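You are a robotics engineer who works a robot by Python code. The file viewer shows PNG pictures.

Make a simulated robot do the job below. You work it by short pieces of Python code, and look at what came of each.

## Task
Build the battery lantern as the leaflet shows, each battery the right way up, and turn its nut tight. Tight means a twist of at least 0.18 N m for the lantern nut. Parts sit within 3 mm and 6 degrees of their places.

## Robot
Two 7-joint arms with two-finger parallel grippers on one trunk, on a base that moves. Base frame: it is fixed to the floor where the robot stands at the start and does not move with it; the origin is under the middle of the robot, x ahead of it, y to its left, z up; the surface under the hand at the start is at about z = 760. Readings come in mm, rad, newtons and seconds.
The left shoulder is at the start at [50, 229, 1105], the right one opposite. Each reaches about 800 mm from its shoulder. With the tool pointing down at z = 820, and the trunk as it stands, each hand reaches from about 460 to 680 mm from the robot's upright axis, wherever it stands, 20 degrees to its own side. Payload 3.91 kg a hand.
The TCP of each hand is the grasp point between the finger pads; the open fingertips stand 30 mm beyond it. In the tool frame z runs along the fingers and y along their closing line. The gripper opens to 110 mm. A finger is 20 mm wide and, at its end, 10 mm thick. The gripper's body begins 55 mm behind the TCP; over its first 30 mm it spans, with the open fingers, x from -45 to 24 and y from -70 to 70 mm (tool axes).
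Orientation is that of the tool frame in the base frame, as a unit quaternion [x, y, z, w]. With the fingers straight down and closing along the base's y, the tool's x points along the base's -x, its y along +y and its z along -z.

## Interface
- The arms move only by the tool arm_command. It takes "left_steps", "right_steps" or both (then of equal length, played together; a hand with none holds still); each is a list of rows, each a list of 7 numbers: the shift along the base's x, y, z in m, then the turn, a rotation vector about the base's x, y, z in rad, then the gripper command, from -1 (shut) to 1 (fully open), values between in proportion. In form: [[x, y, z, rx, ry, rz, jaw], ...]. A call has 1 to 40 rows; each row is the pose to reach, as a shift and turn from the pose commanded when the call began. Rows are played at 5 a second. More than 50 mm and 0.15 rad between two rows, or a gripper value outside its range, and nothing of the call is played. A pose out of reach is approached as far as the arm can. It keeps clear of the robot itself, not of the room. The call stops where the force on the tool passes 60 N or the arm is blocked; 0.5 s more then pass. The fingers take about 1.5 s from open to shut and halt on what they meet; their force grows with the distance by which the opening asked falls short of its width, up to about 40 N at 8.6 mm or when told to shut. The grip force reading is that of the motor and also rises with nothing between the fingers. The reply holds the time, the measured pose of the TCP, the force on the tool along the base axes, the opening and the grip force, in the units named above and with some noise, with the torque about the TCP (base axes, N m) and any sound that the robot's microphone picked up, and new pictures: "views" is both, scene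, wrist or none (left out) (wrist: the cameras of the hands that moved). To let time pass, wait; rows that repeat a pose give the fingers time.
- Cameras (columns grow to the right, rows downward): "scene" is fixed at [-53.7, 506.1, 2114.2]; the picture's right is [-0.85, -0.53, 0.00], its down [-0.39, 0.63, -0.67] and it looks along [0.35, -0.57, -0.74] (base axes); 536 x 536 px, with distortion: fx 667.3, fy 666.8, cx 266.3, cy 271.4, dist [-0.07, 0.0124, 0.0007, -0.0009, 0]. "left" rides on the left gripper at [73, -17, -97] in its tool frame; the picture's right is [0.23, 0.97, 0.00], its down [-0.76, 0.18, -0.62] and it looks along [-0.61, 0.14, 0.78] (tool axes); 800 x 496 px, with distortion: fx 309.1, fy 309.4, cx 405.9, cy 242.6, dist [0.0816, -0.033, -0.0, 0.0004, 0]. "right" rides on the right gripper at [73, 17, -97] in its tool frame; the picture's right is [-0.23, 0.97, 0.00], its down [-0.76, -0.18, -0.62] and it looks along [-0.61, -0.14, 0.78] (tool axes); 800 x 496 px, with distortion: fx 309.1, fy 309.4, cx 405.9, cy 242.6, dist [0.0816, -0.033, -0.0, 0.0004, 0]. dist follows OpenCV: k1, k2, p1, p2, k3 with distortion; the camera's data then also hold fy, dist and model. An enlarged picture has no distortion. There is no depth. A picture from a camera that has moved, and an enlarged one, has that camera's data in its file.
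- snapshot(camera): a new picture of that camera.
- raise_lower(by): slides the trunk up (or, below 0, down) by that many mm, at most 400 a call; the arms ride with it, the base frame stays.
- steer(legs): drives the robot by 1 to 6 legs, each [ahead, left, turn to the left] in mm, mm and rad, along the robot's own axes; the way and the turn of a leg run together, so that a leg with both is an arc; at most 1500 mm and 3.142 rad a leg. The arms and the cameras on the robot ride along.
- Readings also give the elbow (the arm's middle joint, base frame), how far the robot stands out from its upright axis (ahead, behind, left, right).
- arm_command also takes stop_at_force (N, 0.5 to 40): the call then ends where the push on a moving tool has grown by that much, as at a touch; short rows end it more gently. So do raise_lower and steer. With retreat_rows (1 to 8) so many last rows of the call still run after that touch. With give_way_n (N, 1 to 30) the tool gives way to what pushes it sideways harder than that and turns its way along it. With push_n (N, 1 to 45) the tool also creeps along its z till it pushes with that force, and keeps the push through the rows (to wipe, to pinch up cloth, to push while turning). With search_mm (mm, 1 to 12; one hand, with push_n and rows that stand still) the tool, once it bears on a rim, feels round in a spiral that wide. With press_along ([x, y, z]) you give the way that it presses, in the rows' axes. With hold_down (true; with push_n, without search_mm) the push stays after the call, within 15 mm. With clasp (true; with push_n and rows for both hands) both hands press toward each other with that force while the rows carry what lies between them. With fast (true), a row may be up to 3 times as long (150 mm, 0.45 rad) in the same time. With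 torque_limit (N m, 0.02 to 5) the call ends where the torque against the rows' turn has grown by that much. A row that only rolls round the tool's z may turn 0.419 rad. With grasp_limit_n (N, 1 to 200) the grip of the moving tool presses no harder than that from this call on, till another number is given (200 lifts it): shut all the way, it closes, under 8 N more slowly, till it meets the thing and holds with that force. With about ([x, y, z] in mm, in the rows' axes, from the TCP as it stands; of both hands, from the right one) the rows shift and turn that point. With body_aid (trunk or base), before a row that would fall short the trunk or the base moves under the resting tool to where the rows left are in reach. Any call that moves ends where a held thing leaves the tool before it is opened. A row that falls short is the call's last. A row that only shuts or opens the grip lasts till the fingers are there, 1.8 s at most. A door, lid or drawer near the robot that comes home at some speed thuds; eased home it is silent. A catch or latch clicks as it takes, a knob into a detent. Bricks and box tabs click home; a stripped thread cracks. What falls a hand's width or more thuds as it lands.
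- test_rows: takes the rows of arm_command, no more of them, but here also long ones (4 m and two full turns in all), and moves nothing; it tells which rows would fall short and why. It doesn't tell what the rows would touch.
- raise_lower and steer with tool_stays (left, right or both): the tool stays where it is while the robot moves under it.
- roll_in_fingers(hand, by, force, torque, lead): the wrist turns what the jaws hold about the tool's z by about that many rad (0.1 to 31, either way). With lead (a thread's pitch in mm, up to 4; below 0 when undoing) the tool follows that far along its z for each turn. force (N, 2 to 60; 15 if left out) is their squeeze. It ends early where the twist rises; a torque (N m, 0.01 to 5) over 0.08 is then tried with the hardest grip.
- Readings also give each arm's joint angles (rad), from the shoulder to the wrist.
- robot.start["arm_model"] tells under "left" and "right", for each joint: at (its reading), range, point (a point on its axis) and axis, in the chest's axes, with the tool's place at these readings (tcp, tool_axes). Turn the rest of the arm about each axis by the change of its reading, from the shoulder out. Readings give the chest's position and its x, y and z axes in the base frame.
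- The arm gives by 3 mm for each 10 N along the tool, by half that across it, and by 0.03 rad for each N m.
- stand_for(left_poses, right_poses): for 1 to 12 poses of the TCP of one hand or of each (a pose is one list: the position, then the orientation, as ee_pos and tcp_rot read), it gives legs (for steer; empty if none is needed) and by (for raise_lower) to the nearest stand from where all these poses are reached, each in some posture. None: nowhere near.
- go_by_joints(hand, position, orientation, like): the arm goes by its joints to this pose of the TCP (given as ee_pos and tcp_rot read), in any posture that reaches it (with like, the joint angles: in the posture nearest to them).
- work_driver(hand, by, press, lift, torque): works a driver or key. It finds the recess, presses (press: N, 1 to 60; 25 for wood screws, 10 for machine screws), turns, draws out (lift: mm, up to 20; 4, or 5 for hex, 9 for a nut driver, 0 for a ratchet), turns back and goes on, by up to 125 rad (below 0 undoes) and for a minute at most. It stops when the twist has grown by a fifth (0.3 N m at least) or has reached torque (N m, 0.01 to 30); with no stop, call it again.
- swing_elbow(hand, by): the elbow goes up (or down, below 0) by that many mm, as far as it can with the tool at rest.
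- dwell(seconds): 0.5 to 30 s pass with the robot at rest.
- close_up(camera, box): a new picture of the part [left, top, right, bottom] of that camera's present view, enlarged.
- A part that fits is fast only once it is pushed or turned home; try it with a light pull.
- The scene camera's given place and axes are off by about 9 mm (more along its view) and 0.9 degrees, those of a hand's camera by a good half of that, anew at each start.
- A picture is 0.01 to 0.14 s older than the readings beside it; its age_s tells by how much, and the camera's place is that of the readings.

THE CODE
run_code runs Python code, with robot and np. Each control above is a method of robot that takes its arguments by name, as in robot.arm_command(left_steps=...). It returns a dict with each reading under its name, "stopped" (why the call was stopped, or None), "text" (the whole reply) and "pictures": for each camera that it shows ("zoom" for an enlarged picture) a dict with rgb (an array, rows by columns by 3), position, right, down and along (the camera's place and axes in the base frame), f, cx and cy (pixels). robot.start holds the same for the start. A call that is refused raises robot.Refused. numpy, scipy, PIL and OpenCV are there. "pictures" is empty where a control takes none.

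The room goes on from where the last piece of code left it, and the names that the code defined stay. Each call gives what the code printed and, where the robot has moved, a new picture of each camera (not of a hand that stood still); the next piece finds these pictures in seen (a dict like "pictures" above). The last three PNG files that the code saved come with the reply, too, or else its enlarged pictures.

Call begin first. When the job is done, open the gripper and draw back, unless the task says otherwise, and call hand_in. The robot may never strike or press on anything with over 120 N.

Request:
begin()

```text
The code runs in /workdir/runs/start0.
time_s: 0.0
left_ee_pos: [412.7, -59.4, 1058.2]
left_tcp_rot: [0.0, 1.0, 0.0, 0.0]
left_wrist_force: [-0.4, -1.1, 0.6]
left_ft_torque: [0.0, -0.01, -0.02]
left_grip_width: 110.1
left_gripper_force: 0.0
left_joint angles: [1.721, 0.038, -1.29, 1.442, 1.689, -1.871, 1.443]
left_elbow: [356.8, 219.3, 1155.9]
right_ee_pos: [347.5, -423.0, 1019.3]
right_tcp_rot: [0.001, 1.0, 0.0, 0.0]
right_wrist_force: [0.3, 0.7, 0.8]
right_ft_torque: [0.01, -0.01, -0.02]
right_grip_width: 110.0
right_gripper_force: 0.1
right_joint angles: [0.771, 1.424, -0.342, 1.974, 1.646, -2.011, 0.499]
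right_elbow: [100.4, -533.5, 1080.9]
trunk travel left (down, up): [-325.0, 178.0]
robot x, y, heading: [-0.0, -3.5, 0.005]
stands out: [457.0, 295.0, 295.0, 599.0]
chest position: [0.2, 0.8, 1105.1]
chest axes: [[1.0, 0.0, 0.0], [0.0, 1.0, 0.0], [0.0, 0.0, 1.0]]
at 0 s; pictures: scene, right, left
```

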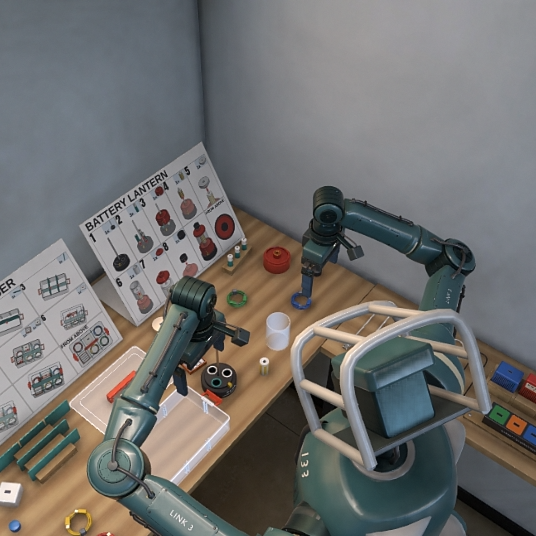

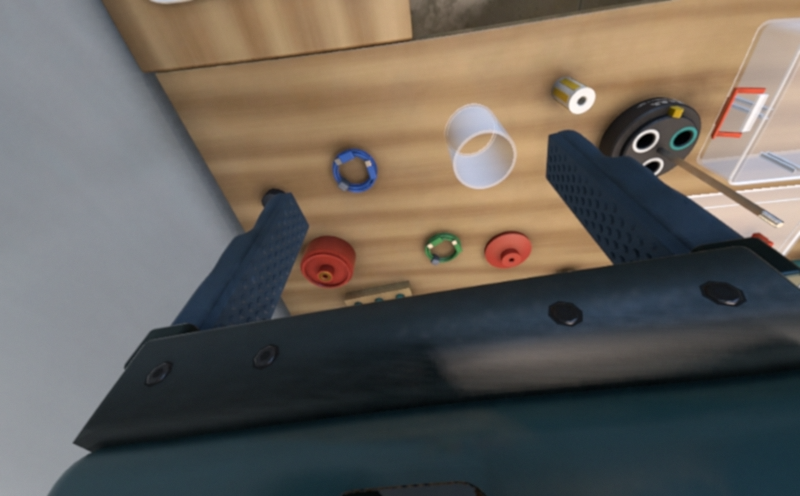

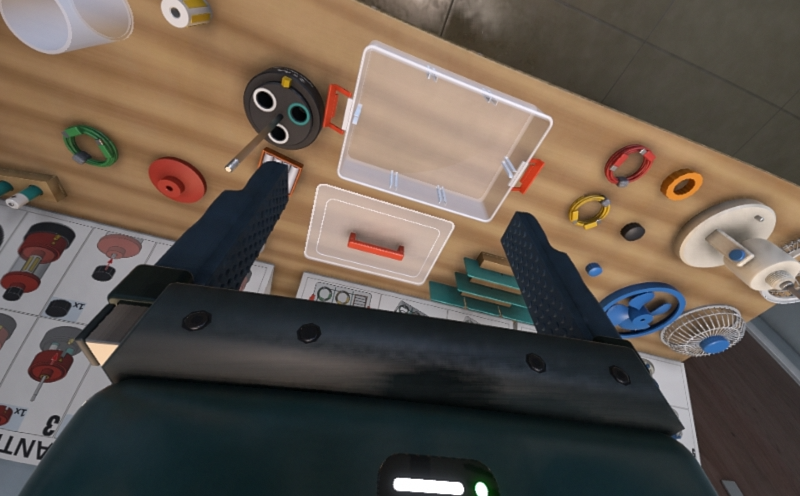

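```python
from PIL import Image
import os
print(robot.start.keys())
print(robot.start["arm_model"])
def save(p,name):
    Image.fromarray(p['rgb']).save(name)
r=robot.close_up(camera='scene',box=[70,130,260,320])
p=r['pictures']['zoom']; print(p['rgb'].shape,{k:v for k,v in p.items() if k!='rgb'})
save(p,'a.png')
r=robot.close_up(camera='scene',box=[140,220,340,420])
save(r['pictures']['zoom'],'b.png')
```

```text
dict_keys(['stopped', 'text', 'time_s', 'left_ee_pos', 'left_tcp_rot', 'left_wrist_force', 'left_ft_torque', 'left_grip_width', 'left_gripper_force', 'left_joint angles', 'left_elbow', 'right_ee_pos', 'right_tcp_rot', 'right_wrist_force', 'right_ft_torque', 'right_grip_width', 'right_gripper_force', 'right_joint angles', 'right_elbow', 'trunk travel left (down, up)', 'robot x, y, heading', 'stands out', 'chest position', 'chest axes', 'pictures', 'arm_model'])
{'left': {'at': [1.72055, 0.03875, -1.29032, 1.44234, 1.68861, -1.87117, 1.44356], 'range': [[-1.15192, 2.96706], [-0.40143, 2.56563], [-2.56563, 2.56563], [0.03491, 2.51327], [-2.86234, 2.86234], [-2.00713, 2.00713], [-3.00197, 3.00197]], 'point': [[50.0, 164.6, 0.0], [50.0, 229.0, 0.0], [141.9, 232.6, 13.9], [356.2, 221.8, 51.8], [387.5, 134.1, 82.5], [412.4, -59.2, 142.9], [412.4, -59.2, 87.9]], 'axis': [[0.0, -1.0, 0.0], [-0.1492, 0.0, 0.9888], [-0.9881, -0.0387, -0.1491], [0.154, -0.2766, -0.9486], [-0.122, 0.9474, -0.296], [-0.9918, -0.1277, 0.0002], [0.0002, 0.0002, 1.0]], 'slides': [False, False, False, False, False, False, False], 'tcp': [412.4, -59.2, -47.1], 'tool_axes': [[-1.0, -0.0008, 0.0002], [-0.0008, 1.0, -0.0002], [-0.0002, -0.0002, -1.0]]}, 'right': {'at': [0.77109, 1.42489, -0.34278, 1.97362, 1.64532, -2.0101, 0.49986], 'range': [[-1.15192, 2.96706], [-0.40143, 2.56563], [-2.56563, 2.56563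], [0.03491, 2.51327], [-2.86234, 2.86234], [-2.00713, 2.00713], [-3.00197, 3.00197]], 'point': [[50.0, -164.6, 0.0], [50.0, -229.0, 0.0], [59.4, -321.0, -9.7], [99.6, -534.7, -24.0], [184.9, -511.0, 18.2], [347.0, -422.7, 105.0], [347.0, -422.7, 50.0]], 'axis': [[0.0, -1.0, 0.0], [-0.7171, 0.0, -0.6969], [0.1014, -0.9894, -0.1043], [-0.4083, -0.137, 0.9025], [0.7949, 0.4328, 0.4253], [0.478, -0.8784, 0.0004], [0.0003, -0.0003, -1.0]], 'slides': [False, False, False, False, False, False, False], 'tcp': [347.1, -422.8, -85.0], 'tool_axes': [[-1.0, 0.0015, -0.0003], [0.0015, 1.0, -0.0003], [0.0003, -0.0003, -1.0]]}}
(536, 536, 3) {'position': array([ -53.7,  506.1, 2114.2]), 'right': array([-0.8511, -0.525 ,  0.    ]), 'down': array([-0.3911,  0.6341, -0.667 ]), 'along': array([ 0.3502, -0.5677, -0.745 ]), 'f': 1865.9, 'cx': 553.5, 'cy': 399.2, 'age_s': 0.077}
at 0 s; pictures: a.png, b.png
```

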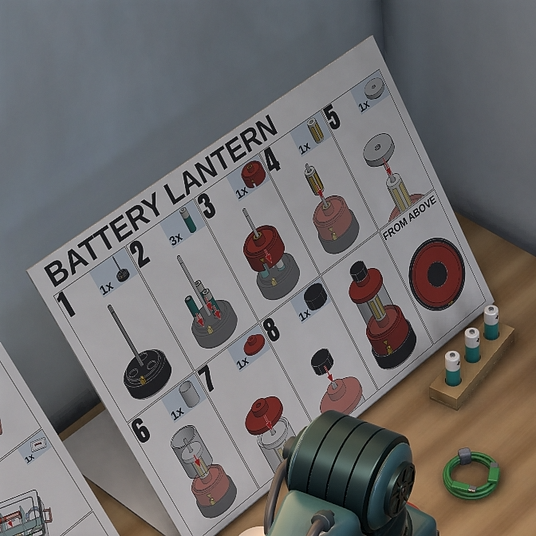

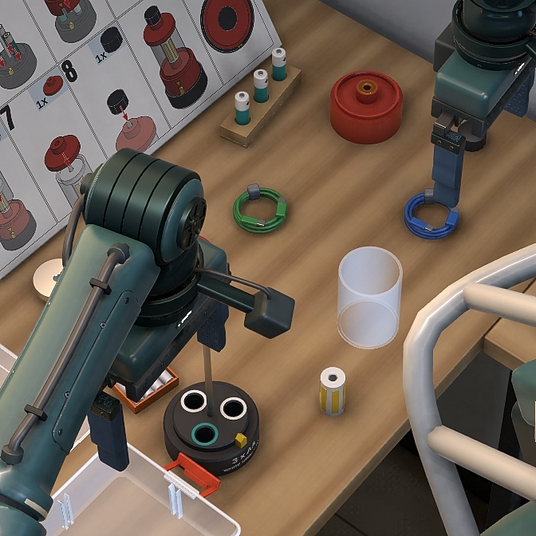

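```python
def zoom(cam,box,name,scale=1):
    r=robot.close_up(camera=cam,box=box)
    p=r['pictures']['zoom']
    im=Image.fromarray(p['rgb'])
    if scale!=1: im=im.resize((int(im.width*scale),int(im.height*scale)),Image.LANCZOS)
    im.save(name)
    return p
zoom('scene',[90,195,180,285],'a.png',1.8)
zoom('scene',[145,155,235,245],'b.png',1.8)
zoom('scene',[170,195,260,285],'c.png',1.8)
```

```text
at 0 s; pictures: a.png, b.png, c.png
```

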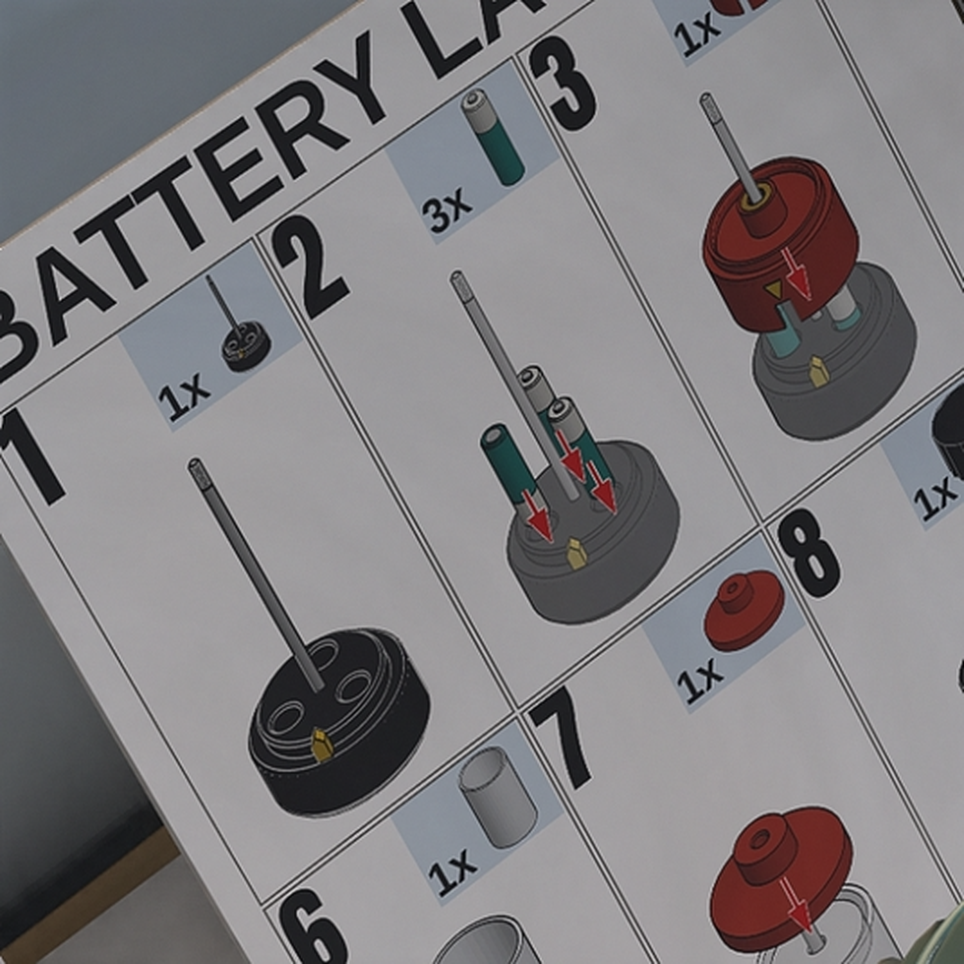

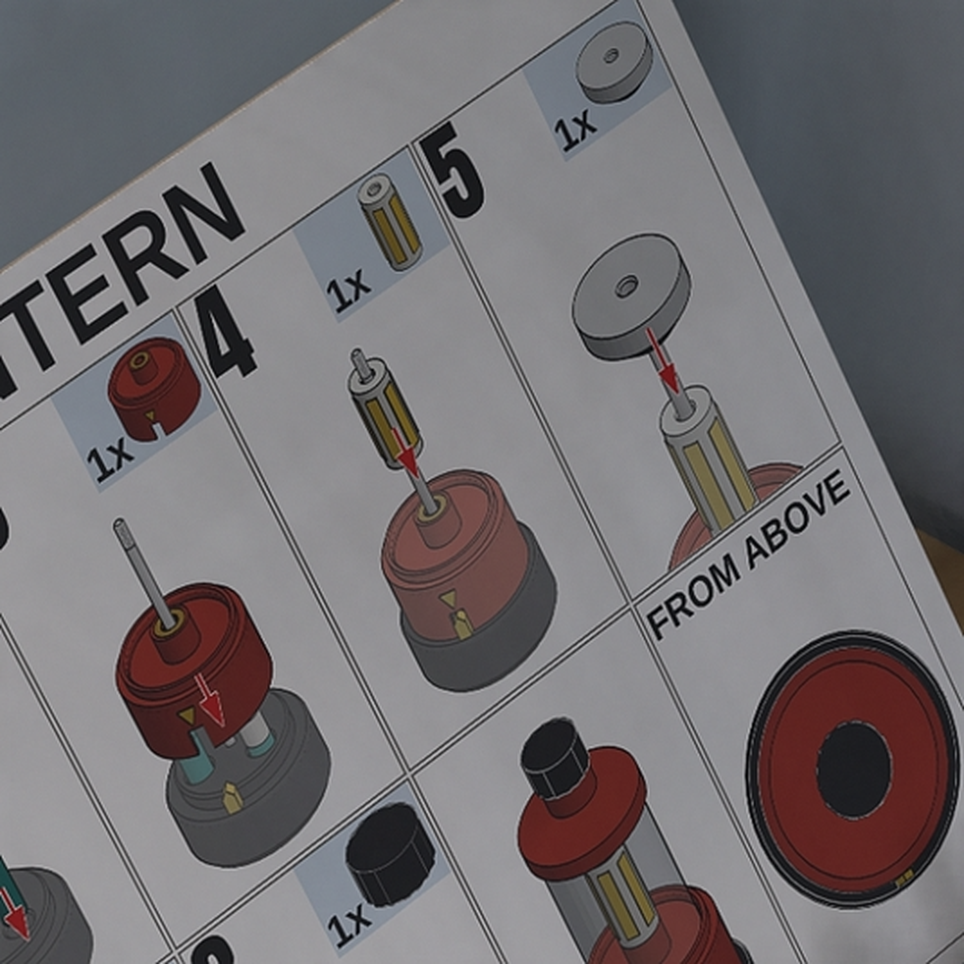

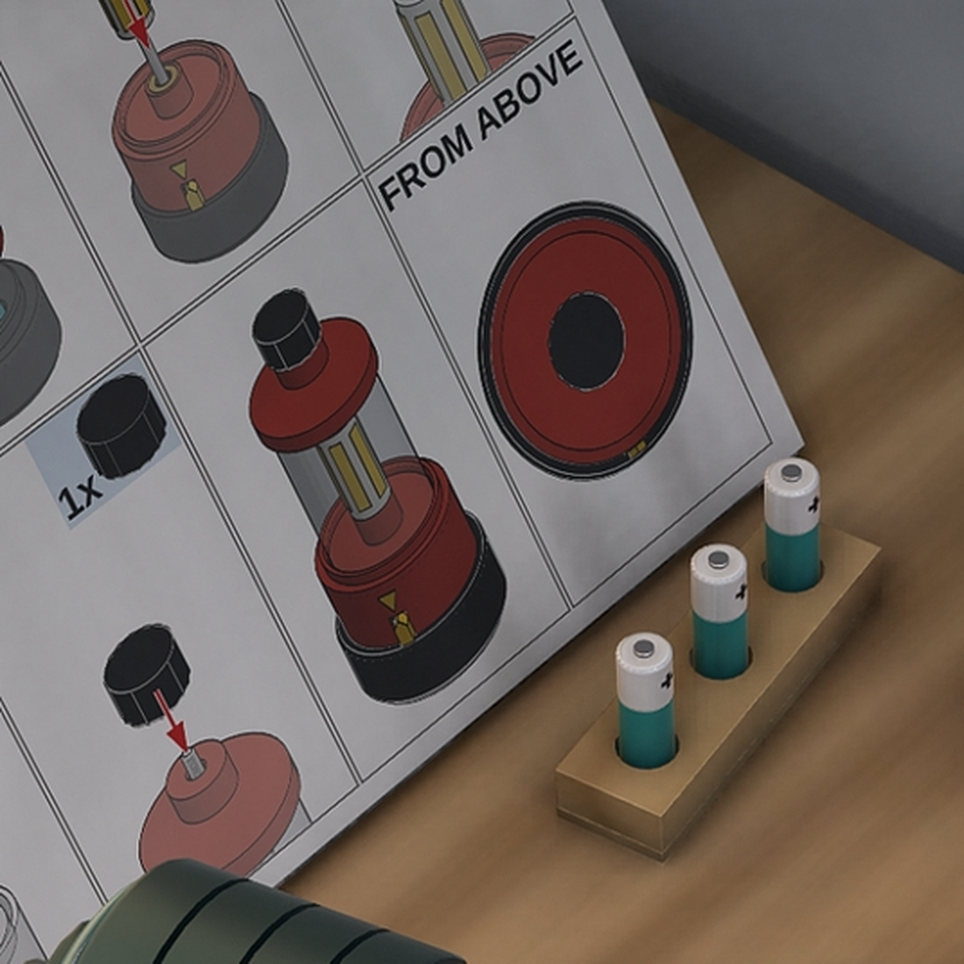

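```python
zoom('scene',[175,335,265,425],'a.png',1.8)
zoom('scene',[240,230,330,320],'b.png',1.8)
zoom('scene',[115,235,205,325],'c.png',1.8)
```

```text
at 0 s; pictures: a.png, b.png, c.png
```

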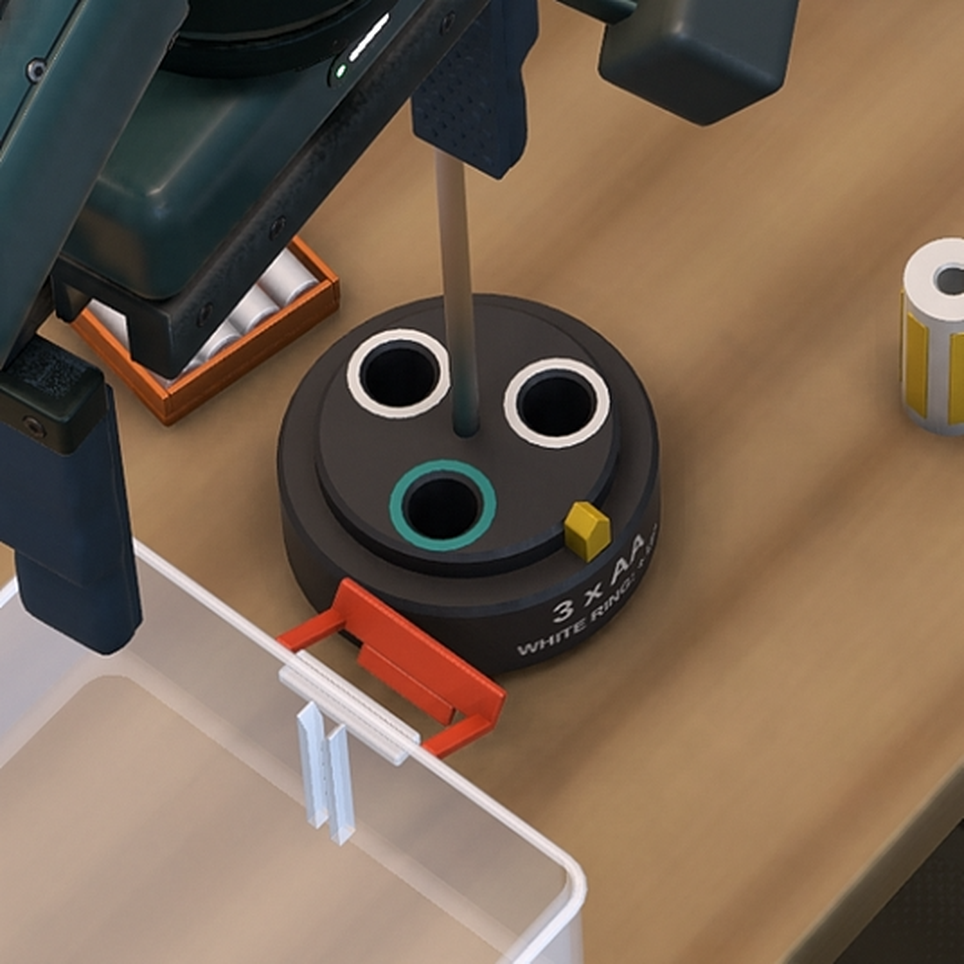

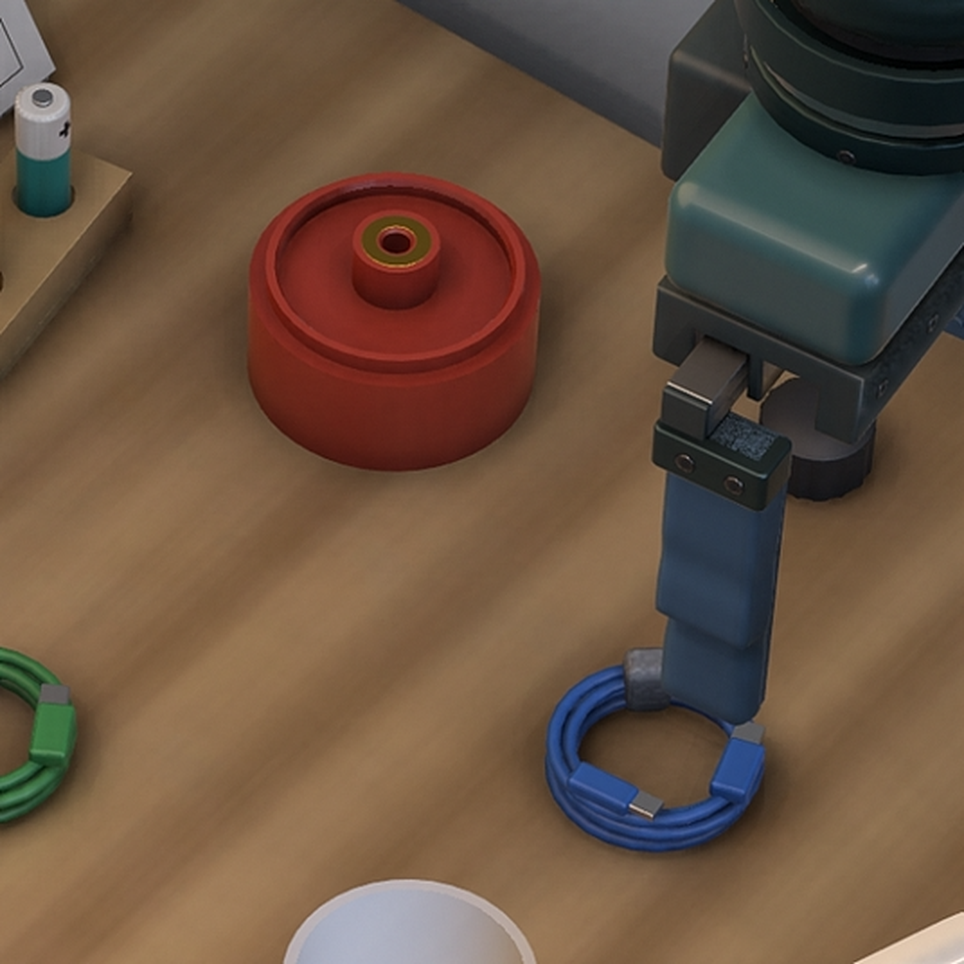

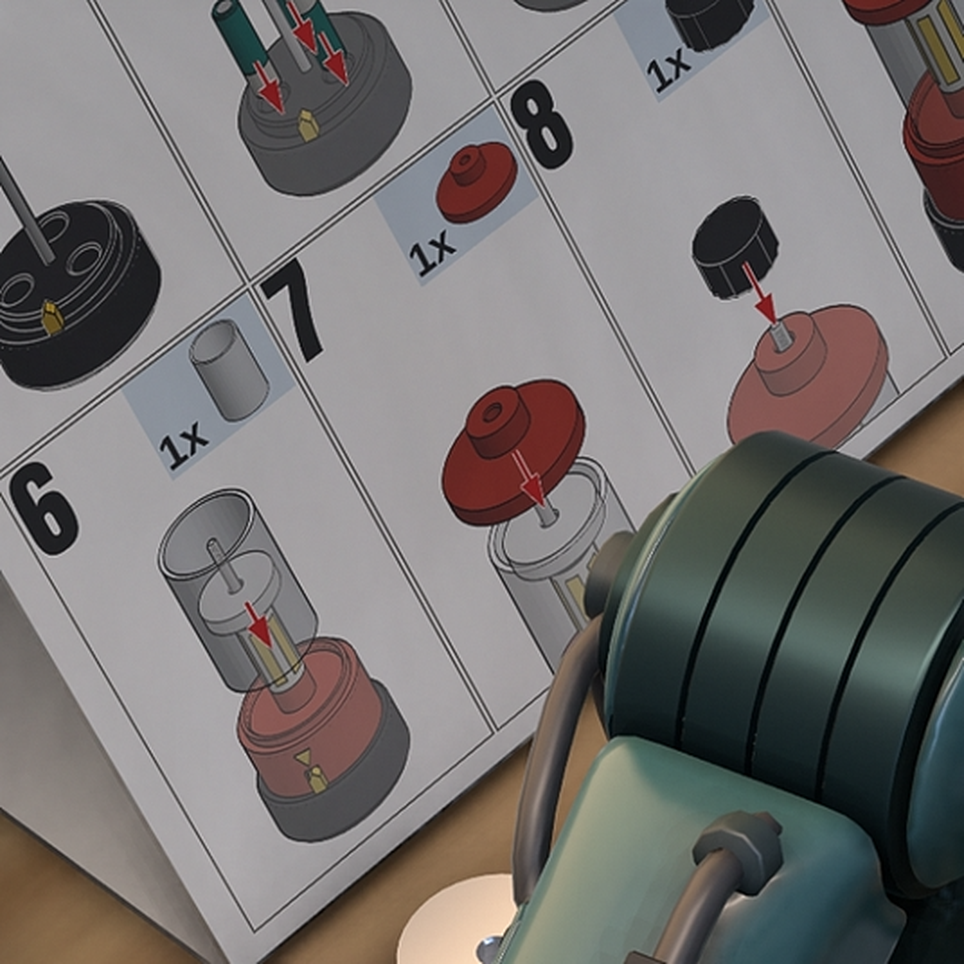

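```python
zoom('left',[200,40,360,200],'a.png',1.5)
zoom('right',[230,130,430,330],'b.png',1.5)
zoom('right',[420,60,720,300],'c.png',1.5)
for c in ['left','right','scene']:
    print({k:v for k,v in robot.start['pictures'][c].items() if k!='rgb'})
```

```text
{'position': array([ 339.6,  -75.7, 1153. ]), 'right': array([-2.283e-01,  9.736e-01, -9.000e-04]), 'down': array([0.7612, 0.179 , 0.6234]), 'along': array([ 0.6071,  0.1416, -0.7819]), 'f': 309.1, 'cx': 405.9, 'cy': 242.6, 'fy': 309.4, 'dist': array([ 0.0816, -0.033 , -0.    ,  0.0004,  0.    ]), 'model': 'radial', 'age_s': 0.101}
{'position': array([ 274.4, -406.1, 1116.6]), 'right': array([2.268e-01, 9.739e-01, 7.000e-04]), 'down': array([ 0.7619, -0.1779,  0.6229]), 'along': array([ 0.6068, -0.1408, -0.7823]), 'f': 309.1, 'cx': 405.9, 'cy': 242.6, 'fy': 309.4, 'dist': array([ 0.0816, -0.033 , -0.    ,  0.0004,  0.    ]), 'model': 'radial', 'age_s': 0.083}
{'position': array([ -53.7,  506.1, 2114.2]), 'right': array([-0.8511, -0.525 ,  0.    ]), 'down': array([-0.3911,  0.6341, -0.667 ]), 'along': array([ 0.3502, -0.5677, -0.745 ]), 'f': 667.3, 'cx': 266.3, 'cy': 271.4, 'fy': 666.8, 'dist': array([-0.07  ,  0.0124,  0.0007, -0.0009,  0.    ]), 'model': 'radial', 'age_s': 0.077}
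at 0 s; pictures: a.png, b.png, c.png
```

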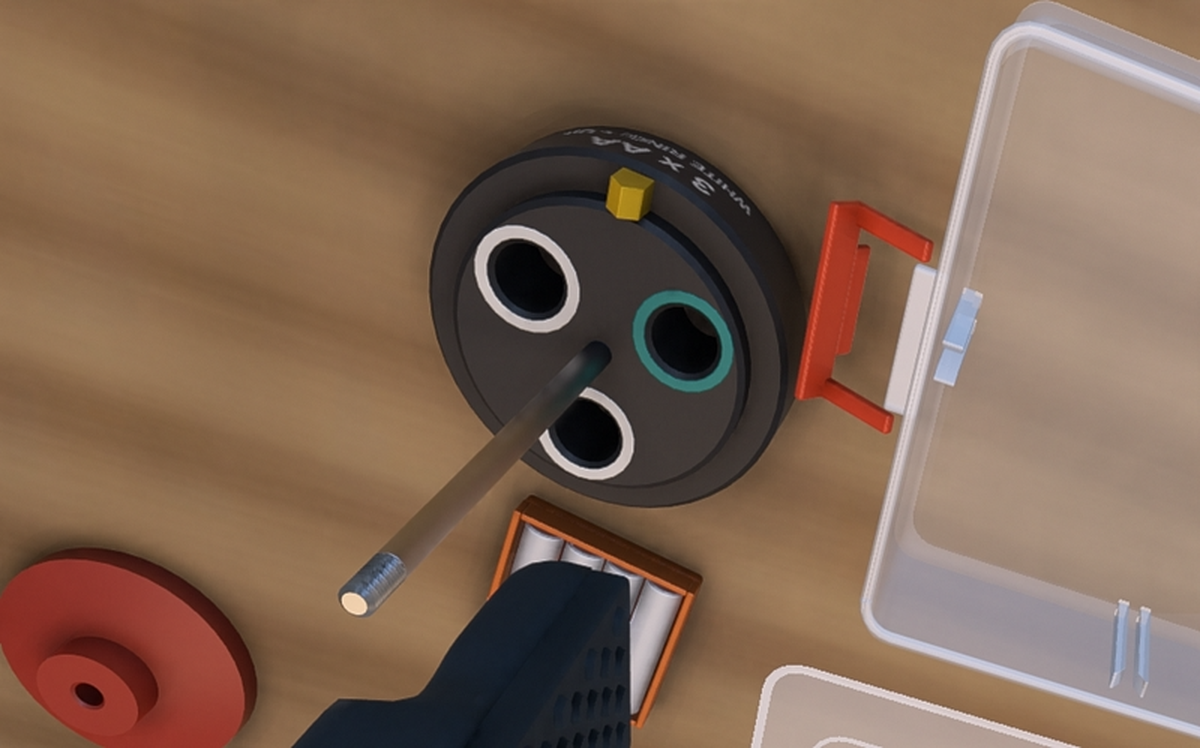

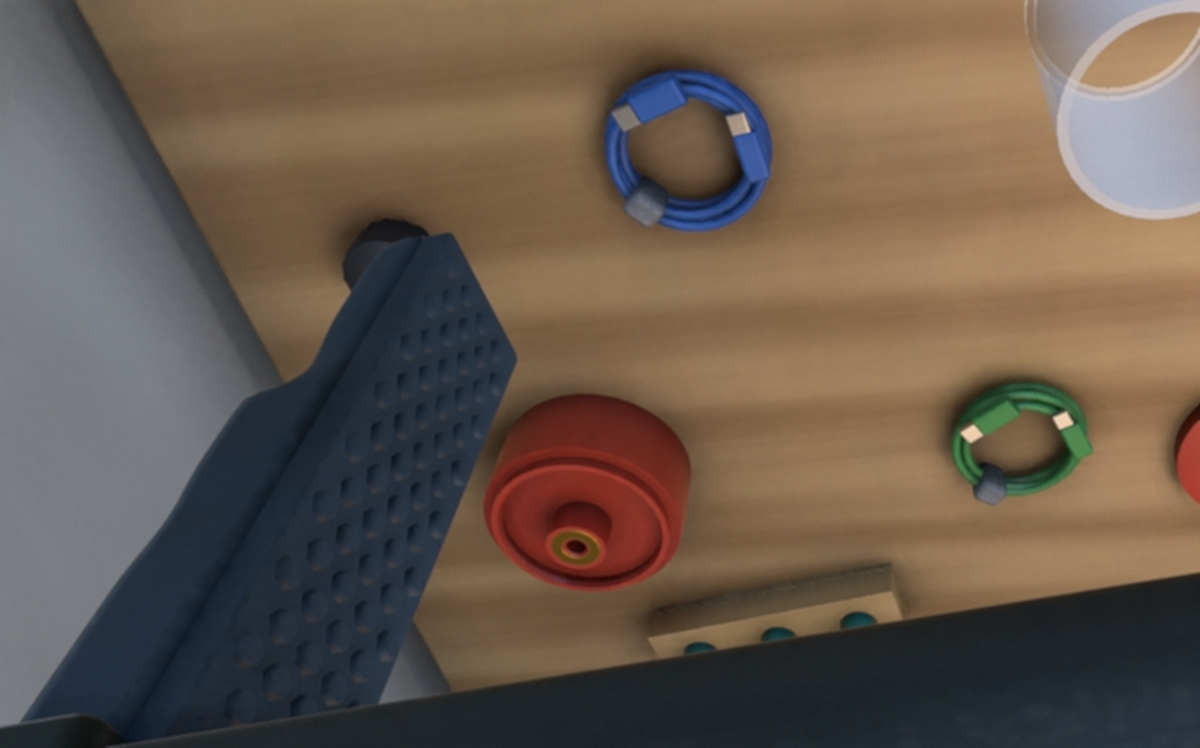

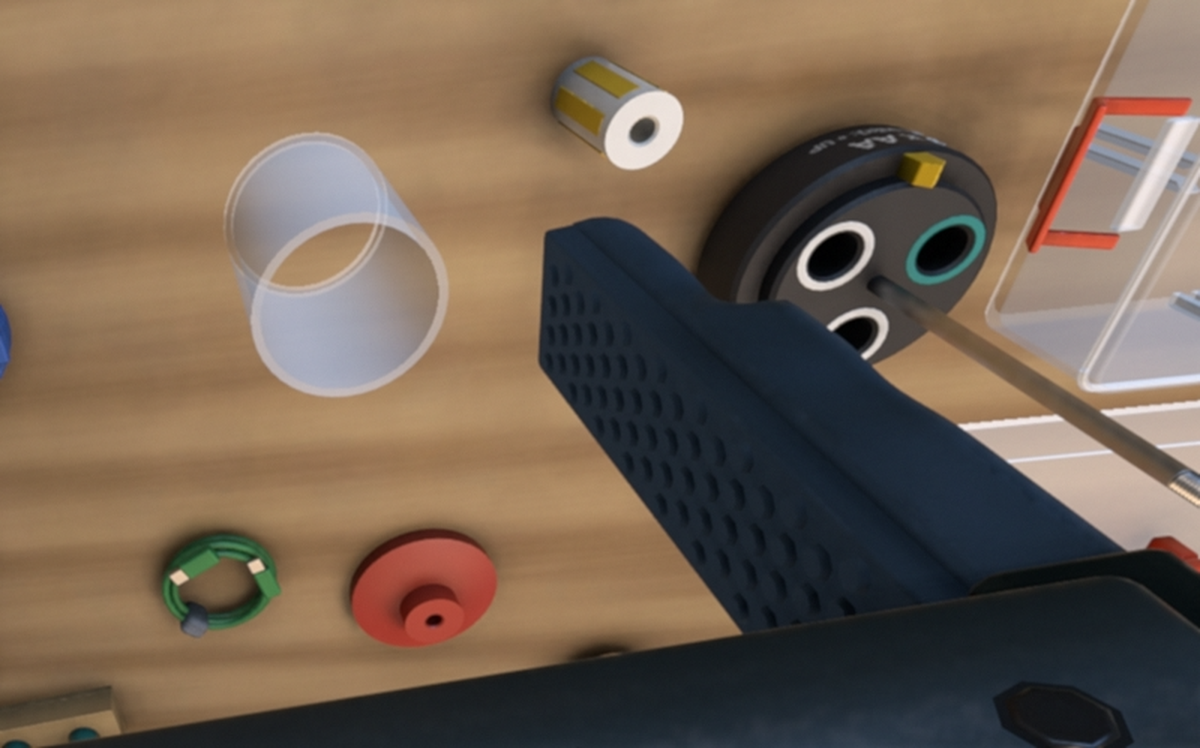

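```python
import cv2
from scipy.spatial.transform import Rotation as Rot
from scipy.optimize import least_squares
np.set_printoptions(precision=2,suppress=True,linewidth=150)
def Kd(p):
    K=np.array([[p['f'],0,p['cx']],[0,p.get('fy',p['f']),p['cy']],[0,0,1.]])
    d=np.array(p.get('dist',np.zeros(5)),float)
    return K,d
def camR(p):
    M=np.array([p['right'],p['down'],p['along']],float).T
    u,s,vt=np.linalg.svd(M); return u@vt
def ray(p,u,v):
    K,d=Kd(p)
    x=cv2.undistortPointsIter(np.array([[[u,v]]],float),K,d,None,None,(3,50,1e-9))[0,0]
    w=camR(p)@np.array([x[0],x[1],1.]); return np.array(p['position'],float),w/np.linalg.norm(w)
def onz(p,u,v,z):
    o,w=ray(p,u,v); return o+w*(z-o[2])/w[2]
def proj(p,X):
    X=np.atleast_2d(np.array(X,float)); K,d=Kd(p)
    Y=(X-p['position'])@camR(p)
    return cv2.projectPoints(Y,np.zeros(3),np.zeros(3),K,d)[0][:,0,:]
def tri(obs):
    A=np.zeros((3,3));b=np.zeros(3);rs=[]
    for p,u,v in obs:
        o,w=ray(p,u,v);M=np.eye(3)-np.outer(w,w);A+=M;b+=M@o;rs.append((o,M))
    X=np.linalg.solve(A,b)
    return X,[round(float(np.linalg.norm(M@(X-o))),2) for o,M in rs]
S=robot.start['pictures']['scene'];L=robot.start['pictures']['left'];Rr=robot.start['pictures']['right']
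def z2s(box,u,v,n=964): return box[0]+u*(box[2]-box[0])/n, box[1]+v*(box[3]-box[1])/n
print('teal',tri([(S,*z2s([175,335,265,425],442,505)),(L,298,113),(Rr,684,138)]))
print('rod top',tri([(L,229,169),(Rr,779,223)]))
print('led top',tri([(S,264,361),(L,174,13),(Rr,584,100)]))
print('cap top',tri([(L,169,188),(Rr,511,258)]))
print('housing top',tri([(S,277,252.5),(Rr,325,275)]))
print('green',tri([(S,237,298),(Rr,442,248),(L,91,146)]))
print('bat1',tri([(S,*z2s([170,195,260,285],644,650)),(L,14,203)]))
for n,(u,v),z in [('bat1',z2s([170,195,260,285],644,650),815),('bat2',z2s([170,195,260,285],718,560),815),('bat3',z2s([170,195,260,285],792,472),815),('nut',z2s([240,230,330,320],818,420),780),('globe',(278,321),835),('refl',z2s([115,235,205,325],490,950),775),('blue',(301,300),765),('tray',(193,362),775)]:
    print(n,onz(S,u,v,z))
print('table corner etc')
for u,v in [(240,207),(372,283),(322,349),(200,485),(205,143),(247,236),(137,324),(80,226)]: print((u,v),onz(S,u,v,760))
```

```text
teal (array([ 472.21, -156.01,  789.44]), [16.18, 12.53, 12.01])
rod top (array([ 467.5 , -179.69,  931.  ]), [5.11, 5.11])
led top (array([ 406.3 , -260.33,  799.9 ]), [16.33, 10.89, 13.42])
cap top (array([ 602.78, -326.81,  782.27]), [5.64, 5.64])
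housing top (array([ 608.49, -625.54,  732.87]), [1.22, 1.22])
green (array([ 594.31, -422.12,  747.12]), [13.64, 7.96, 11.81])
bat1 (array([ 661.84, -489.69,  812.56]), [10.65, 10.65])
bat1 [ 668.79 -481.16  815.  ]
bat2 [ 670.21 -516.87  815.  ]
bat3 [ 671.29 -552.83  815.  ]
nut [ 462.83 -588.09  780.  ]
globe [ 439.15 -346.65  835.  ]
refl [ 709.3 -224.   775. ]
blue [ 450.55 -484.14  765.  ]
tray [ 572.16 -172.73  775.  ]
table corner etc
(240, 207) [ 785.17 -704.35  760.  ]
(372, 283) [ 319.06 -639.35  760.  ]
(322, 349) [ 330.56 -378.94  760.  ]
(200, 485) [382.26  67.94 760.  ]
(205, 143) [1054.44 -904.66  760.  ]
(247, 236) [ 701.24 -612.59  760.  ]
(137, 324) [ 768.89 -199.4   760.  ]
(80, 226) [1138.81 -392.09  760.  ]
at 0 s; pictures: none, as the robot has not moved
```

```python
import time, pickle
ST=dict(robot.start)
JAW={'left':1.0,'right':1.0}
def upd(r):
    for k,v in r.items():
        if k not in('pictures','text'): ST[k]=v
    return r
def pose(h): return np.array(ST[h+'_ee_pos'],float),Rot.from_quat(ST[h+'_tcp_rot'])
def jw(mm): return float(np.clip(mm/55.-1,-1,1))
def ori(az,tilt,roll=0):
    # az: heading of fingers (deg); tilt from straight down; roll 0: camera below/behind, 180: camera above
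    return Rot.from_euler('z',az,degrees=True)*Rot.from_euler('y',-tilt,degrees=True)*Rot.from_quat([0,1,0,0])*Rot.from_euler('z',roll,degrees=True)
def mkrows(h,wps,jaw=None,step=35,astep=0.12):
    p0,R0=pose(h); j=JAW[h] if jaw is None else jaw
    rows=[];pp,Rp=p0,R0
    for p,R in wps:
        p=pp if p is None else np.array(p,float); R=Rp if R is None else R
        rv=(R*Rp.inv()).as_rotvec()
        n=max(1,int(np.ceil(max(np.linalg.norm(p-pp)/step,np.linalg.norm(rv)/astep))))
        for i in range(1,n+1):
            t=i/n
            rows.append(list((pp+(p-pp)*t-p0)/1000)+list((Rot.from_rotvec(rv*t)*Rp*R0.inv()).as_rotvec())+[j])
        pp,Rp=p,R
    return [[float(x) for x in r] for r in rows]
def brief(h):
    p,R=pose(h)
    z=R.as_matrix()[:,2]
    print(h,'t',ST['time_s'],'pos',p,'z',z,'F',np.array(ST[h+'_wrist_force']),'T',np.array(ST[h+'_ft_torque']),'w',ST[h+'_grip_width'],'gf',ST[h+'_gripper_force'],'q',np.array(ST[h+'_joint angles']),'elb',np.array(ST[h+'_elbow']),'stop',ST.get('stopped'))
def cmd(h,rows,**kw):
    r=upd(robot.arm_command(**{h+'_steps':rows},**kw)); JAW[h]=rows[-1][6]
    ex=[l for l in r['text'].split('\n') if not any(l.startswith(k) for k in ('time_s','left_','right_','trunk travel','robot x','stands out','chest '))]
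    if any(e.strip() for e in ex): print('  >>',' | '.join(ex))
    return r
def go(h,p=None,R=None,jaw=None,step=35,astep=0.12,via=[],quiet=False,**kw):
    rows=mkrows(h,list(via)+[(p,R)],jaw,step,astep)
    assert len(rows)<=40,len(rows)
    r=cmd(h,rows,**kw)
    if not quiet: brief(h)
    return r
def test(h,p=None,R=None,via=[]):
    r=robot.test_rows(**{h+'_steps':mkrows(h,list(via)+[(p,R)],None,60,0.2)}); print(r['text']); return r
r=test('left',[400,200,1060])
r=go('left',[400,200,1060])
print(r['text'])
```

```text
every row is in reach
  >> left joints allow a turn about the tool's z of: [4.189, -1.92]
left t 2.1 pos [ 398.   200.5 1059.4] z [ 0. -0. -1.] F [0. 0. 0.] T [ 0.03  0.   -0.02] w 110.1 gf 0.0 q [ 1.86  0.87 -1.45  1.94  1.88 -1.82  1.12] elb [ 253.6  453.9 1170.8] stop None
time_s: 2.1
left_ee_pos: [398.0, 200.5, 1059.4]
left_tcp_rot: [0.0, 1.0, -0.001, 0.0]
left_wrist_force: [0.0, 0.0, 0.0]
left_ft_torque: [0.03, 0.0, -0.02]
left_grip_width: 110.1
left_gripper_force: 0.0
left_joint angles: [1.862, 0.874, -1.449, 1.943, 1.88, -1.817, 1.119]
left_elbow: [253.6, 453.9, 1170.8]
right_ee_pos: [347.4, -423.3, 1019.1]
right_tcp_rot: [0.001, 1.0, 0.0, 0.0]
right_wrist_force: [0.3, 0.3, -1.2]
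right_ft_torque: [0.0, -0.01, 0.02]
right_grip_width: 110.0
right_gripper_force: 0.0
right_joint angles: [0.766, 1.428, -0.342, 1.974, 1.646, -2.005, 0.499]
right_elbow: [99.4, -533.3, 1081.3]
left joints allow a turn about the tool's z of: [4.189, -1.92]
trunk travel left (down, up): [-325.0, 178.0]
robot x, y, heading: [-0.0, -3.5, 0.005]
stands out: [443.0, 295.0, 517.0, 599.0]
chest position: [0.5, 0.1, 1105.8]
chest axes: [[1.0, -0.0001, 0.0], [0.0001, 1.0, 0.0003], [0.0, -0.0003, 1.0]]
at 2 s; pictures: scene, left
```

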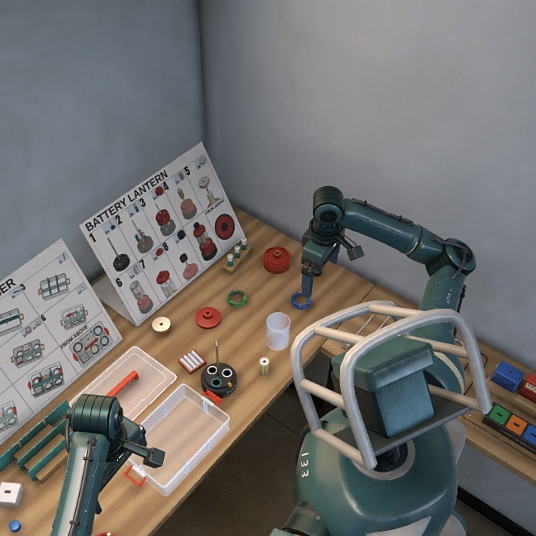

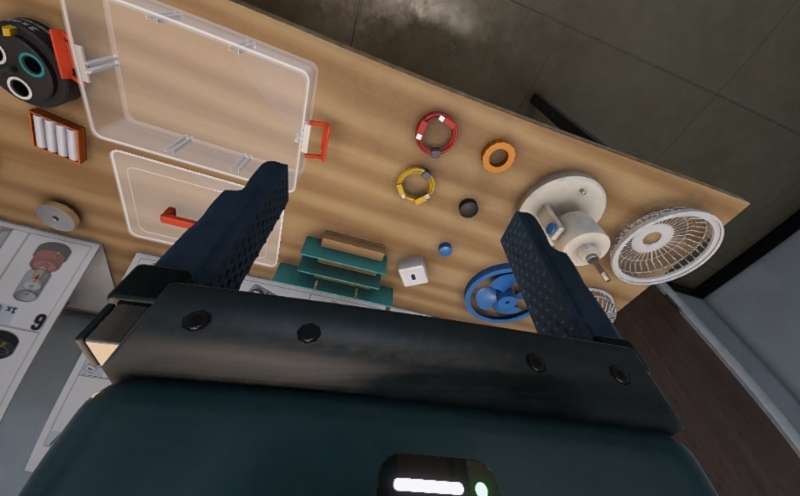

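```python
AM=robot.start['arm_model']
def fk(h,q,chest=None,head=0.):
    m=AM[h]; R=np.eye(3);t=np.zeros(3);pts=[];axs=[]
    for i in range(7):
        a=np.array(m['axis'][i]);a=a/np.linalg.norm(a);p=np.array(m['point'][i])
        pts.append(R@p+t);axs.append(R@a)
        Ri=Rot.from_rotvec(a*(q[i]-m['at'][i])).as_matrix()
        t=R@(p-Ri@p)+t;R=R@Ri
    c=np.array(ST['chest position']) if chest is None else np.array(chest,float)
    C=np.array(ST['chest axes']).T if chest is None else Rot.from_euler('z',head).as_matrix()
    return C@(R@np.array(m['tcp'])+t)+c, C@R@np.array(m['tool_axes']).T, np.array(pts)@C.T+c
def ik(h,p,R,q0=None,chest=None,head=0.,n=12,seed=0):
    rg=np.array(AM[h]['range']);mid=rg.mean(1);half=(rg[:,1]-rg[:,0])/2
    Rm=R.as_matrix();rs=np.random.RandomState(seed);out=[]
    def res(q):
        P,Q,_=fk(h,q,chest,head)
        return np.r_[(P-p)/10,Rot.from_matrix(Q@Rm.T).as_rotvec()*20,0.05*((q-mid)/half)**3]
    for k in range(n):
        s=np.array(q0) if (q0 is not None and k==0) else mid+half*rs.uniform(-.7,.7,7)
        o=least_squares(res,np.clip(s,rg[:,0]+1e-3,rg[:,1]-1e-3),bounds=(rg[:,0],rg[:,1]),max_nfev=60)
        if np.linalg.norm(o.fun[:6])<0.1:
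            q=o.x
            if not any(np.abs(q-x[1]).max()<0.3 for x in out): out.append((float(np.min(half-np.abs(q-mid))),q,fk(h,q,chest,head)[2][3]))
    out.sort(key=lambda x:-x[0]); return out
print(fk('left',ST['left_joint angles'])[0],ST['left_ee_pos'])
t0=time.time()
for name,p,R in [('rack t50 up',[660,-515,815],ori(-25,50,180)),('rack t50 dn',[660,-515,815],ori(-25,50,0)),('sock near',[455,-195,825],ori(30,50,180)),('sock near dn',[455,-195,825],ori(30,50,0)),('sock far',[490,-185,825],ori(130,45,180)),('sock far dn',[490,-185,825],ori(130,45,0)),('nut',[463,-588,790],ori(0,0,0)),('nut top',[470,-180,950],ori(0,0,0))]:
    print(name)
    for m,q,e in ik('right',np.array(p,float),R,ST['right_joint angles'],n=6)[:3]: print('   ',round(m,2),q,e)
print(time.time()-t0)
```

```text
[ 398.24  201.67 1059.07] [398.0, 200.5, 1059.4]
rack t50 up
    0.88 [ 1.19  0.91 -1.48  1.    0.73 -0.6  -2.12] [ 242.26 -461.24 1030.06]
    0.47 [ 1.22  0.91 -1.55  1.   -2.4   0.59  1.05] [ 244.1  -461.45 1035.58]
    0.38 [ 1.05  0.89 -1.21  1.   -2.48  0.66  0.91] [ 235.65 -457.86 1006.83]
rack t50 dn
    0.97 [ 0.8   0.76 -0.62  1.    0.47 -0.78  0.62] [ 228.59 -433.28  954.09]
    0.46 [ 1.22  0.91 -1.55  1.   -2.4   0.59 -2.09] [ 243.91 -461.43 1034.98]
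    0.39 [1.53 0.02 2.18 1.   2.29 0.45 1.81] [ 359.4  -250.99 1081.9 ]
sock near
    0.35 [-0.    0.04  0.12  2.16  0.51 -1.41  2.63] [  70.32 -242.79  796.05]
    0.35 [ 1.07  1.17 -1.59  2.16  0.4  -0.62 -2.16] [ 171.52 -507.   1038.66]
    0.35 [ 0.17  0.88 -0.49  2.16 -2.51  0.9   0.3 ] [ 102.89 -461.86  907.05]
sock near dn
    0.35 [ 0.43  1.06 -0.84  2.16  0.58 -0.77  0.56] [ 130.06 -492.74  962.39]
    0.35 [ 1.5   1.12 -2.09  2.16  0.23 -0.56  1.31] [ 198.85 -501.03 1085.17]
    0.25 [ 0.6   1.12 -1.05  2.16 -2.61  0.71 -2.45] [ 143.21 -500.75  987.45]
sock far
    0.37 [ 1.22  0.61 -1.41  1.04 -1.05  1.63 -1.89] [ 300.13 -391.33 1017.54]
    0.33 [ 1.16  0.6  -1.28  1.04  2.01 -1.68  1.27] [ 296.71 -388.71 1004.15]
sock far dn
    0.46 [ 1.34  0.62 -1.66  1.04 -0.87  1.55  1.19] [ 307.46 -392.25 1044.34]
    0.28 [ 1.11  0.59 -1.17  1.04  1.93 -1.72 -1.85] [ 293.75 -385.2   992.24]
nut
    0.63 [1.49 0.27 1.94 0.95 1.43 1.24 1.94] [ 342.88 -328.82 1074.01]
    0.55 [ 0.9   1.1  -0.9   0.95  1.31 -1.45 -0.24] [ 178.71 -498.62 1020.3 ]
    0.25 [ 0.66  0.86 -0.13  0.95 -2.39  1.7   2.75] [ 190.8  -462.31  956.33]
nut top
    0.49 [ 1.78  0.73 -1.73  1.74 -1.42  1.52 -2.15] [ 290.32 -420.76 1152.2 ]
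    0.37 [ 1.63  0.74 -1.54  1.74  1.62 -1.63  1.01] [ 293.11 -422.31 1120.31]
6.480410099029541
at 2 s; pictures: none, as the robot has not moved
```

```python
def snap(h):
    r=robot.snapshot(camera=h); upd(r); p=dict(r['pictures'][h]); p['hand']=h
    if h!='scene': p['tcp']=np.array(ST[h+'_ee_pos']);p['quat']=np.array(ST[h+'_tcp_rot'])
    return p
def zm(h,u,v,w=134):
    W,H=(536,536) if h=='scene' else (800,496)
    hh=w*H/W
    l=float(np.clip(u-w/2,0,W-w));t=float(np.clip(v-hh/2,0,H-hh))
    r=robot.close_up(camera=h,box=[int(l),int(t),int(l+w),int(t+hh)]); upd(r)
    p=dict(r['pictures']['zoom']);p['hand']=h
    if h!='scene': p['tcp']=np.array(ST[h+'_ee_pos']);p['quat']=np.array(ST[h+'_tcp_rot'])
    return p
FEAT={'base':[470,-178,790],'led':[405,-262,805],'cap':[603,-327,782],'refl':[695,-225,772],'bat':[662,-520,812],'hous':[585,-595,812],'nut':[460,-590,778],'globe':[430,-350,830]}
VIEWS=[]
def view(h,feats=FEAT,w=150):
    p=snap(h);V={'full':p,'hand':h}
    for n,X in feats.items():
        Y=(np.array(X)-p['position'])@camR(p)
        if Y[2]<30 or abs(Y[0]/Y[2])>1.3 or abs(Y[1]/Y[2])>0.8: continue
        u,v=proj(p,X)[0]
        if 10<u<790 and 10<v<300: V[n]=zm(h,u,v,w)
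    VIEWS.append(V);print('view',len(VIEWS)-1,list(V.keys()));return V
r=robot.snapshot(camera='right');print(r.keys());print(r['text'])
go('right',[420,-300,1020],ori(0,0))
V=view('right');save(V['full'],'a.png');save(V['base'],'b.png')
```

```text
dict_keys(['stopped', 'text', 'taken', 'pictures'])
taken
  >> right joints allow a turn about the tool's z of: [2.094, -3.84]
right t 3.6 pos [ 417.2 -296.5 1023.3] z [-0. -0. -1.] F [-1.   0.1 -0.5] T [0.   0.   0.02] w 110.0 gf 0.1 q [ 1.47  1.05 -1.09  1.89  1.65 -1.97  0.84] elb [ 219.3 -490.  1096. ] stop None
view 0 ['full', 'hand', 'base', 'led', 'cap', 'refl', 'hous', 'nut', 'globe']
at 4 s; pictures: scene, right, a.png, b.png
```

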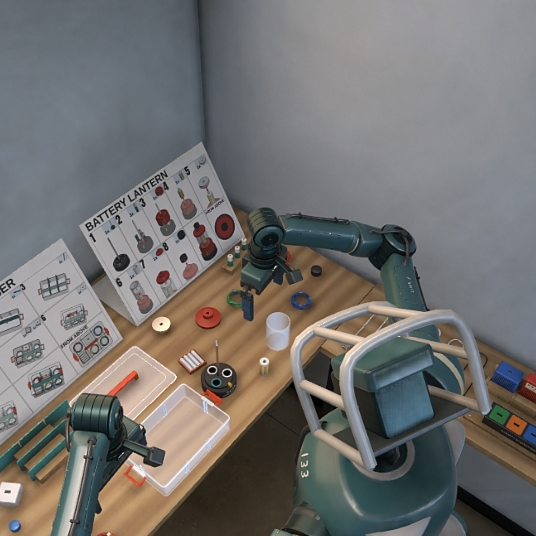

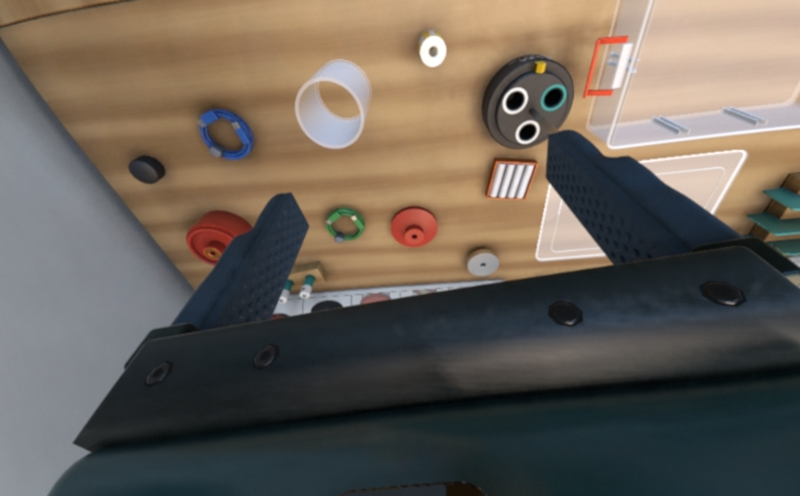

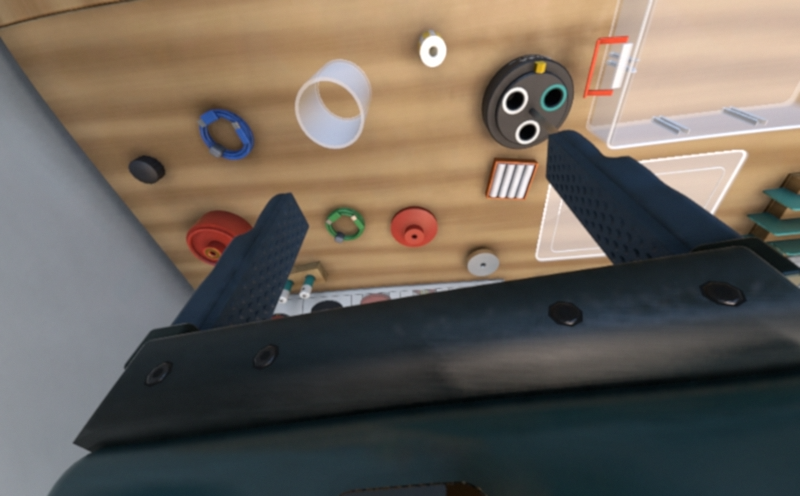

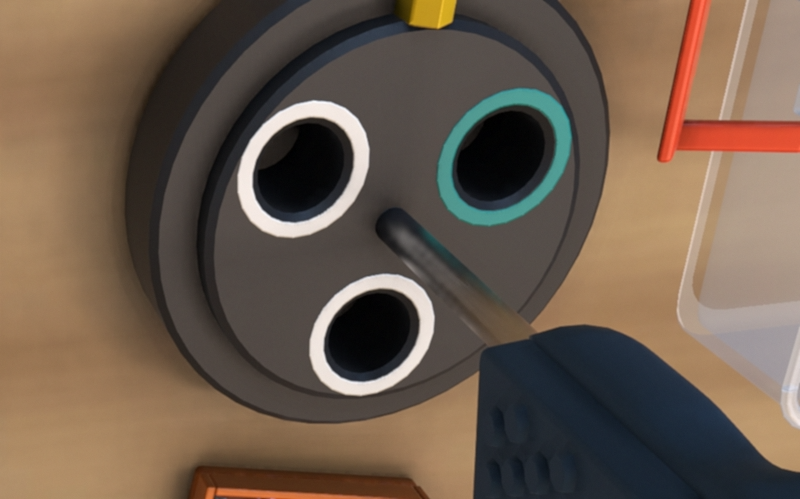

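```python
print(V['full']['position'],V['base']['position'],V['globe']['position'])
def dwell(s=0.5,h=None):
    r=upd(robot.dwell(seconds=s))
    if h: brief(h)
    return r
dwell(0.5,'right');dwell(0.5,'right')
print(ST['chest position'])
go('right',[470,-330,1000],ori(0,10))
dwell(0.5,'right')
V=view('right')
```

```text
[ 344.1 -280.2 1119.2] [ 344.1 -280.2 1119.2] [ 344.1 -280.2 1119.2]
right t 4.1 pos [ 417.3 -296.8 1023.3] z [ 0.  0. -1.] F [ 0.6  0.3 -0.5] T [0.   0.03 0.01] w 110.0 gf 0.1 q [ 1.47  1.06 -1.08  1.89  1.65 -1.97  0.84] elb [ 220.  -489.6 1095.9] stop None
right t 4.6 pos [ 417.2 -296.8 1023.3] z [ 0.  0. -1.] F [-0.1 -0.1 -0.8] T [ 0.03 -0.01  0.05] w 110.0 gf 0.0 q [ 1.47  1.06 -1.08  1.89  1.65 -1.97  0.84] elb [ 220.  -489.6 1095.9] stop None
[-0.1, -0.2, 1104.4]
  >> right joints allow a turn about the tool's z of: [2.269, -3.665]
right t 5.5 pos [ 470.7 -332.6  998. ] z [ 0.17  0.   -0.99] F [-0.3  1.  -0.4] T [-0.01 -0.02 -0.01] w 110.0 gf 0.0 q [ 1.42  1.1  -1.13  1.8   1.47 -1.75  0.65] elb [ 205.7 -499.1 1093.2] stop None
right t 6.0 pos [ 470.4 -332.4  998. ] z [ 0.17 -0.   -0.99] F [-0.2  0.5 -0.2] T [-0.03 -0.02  0.01] w 110.0 gf 0.0 q [ 1.42  1.1  -1.13  1.81  1.46 -1.75  0.65] elb [ 205.7 -499.1 1093.2] stop None
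view 1 ['full', 'hand', 'cap', 'refl', 'bat', 'hous', 'nut', 'globe']
at 6 s; pictures: scene, right, 035_zoom.png, 036_zoom.png, 037_zoom.png
```

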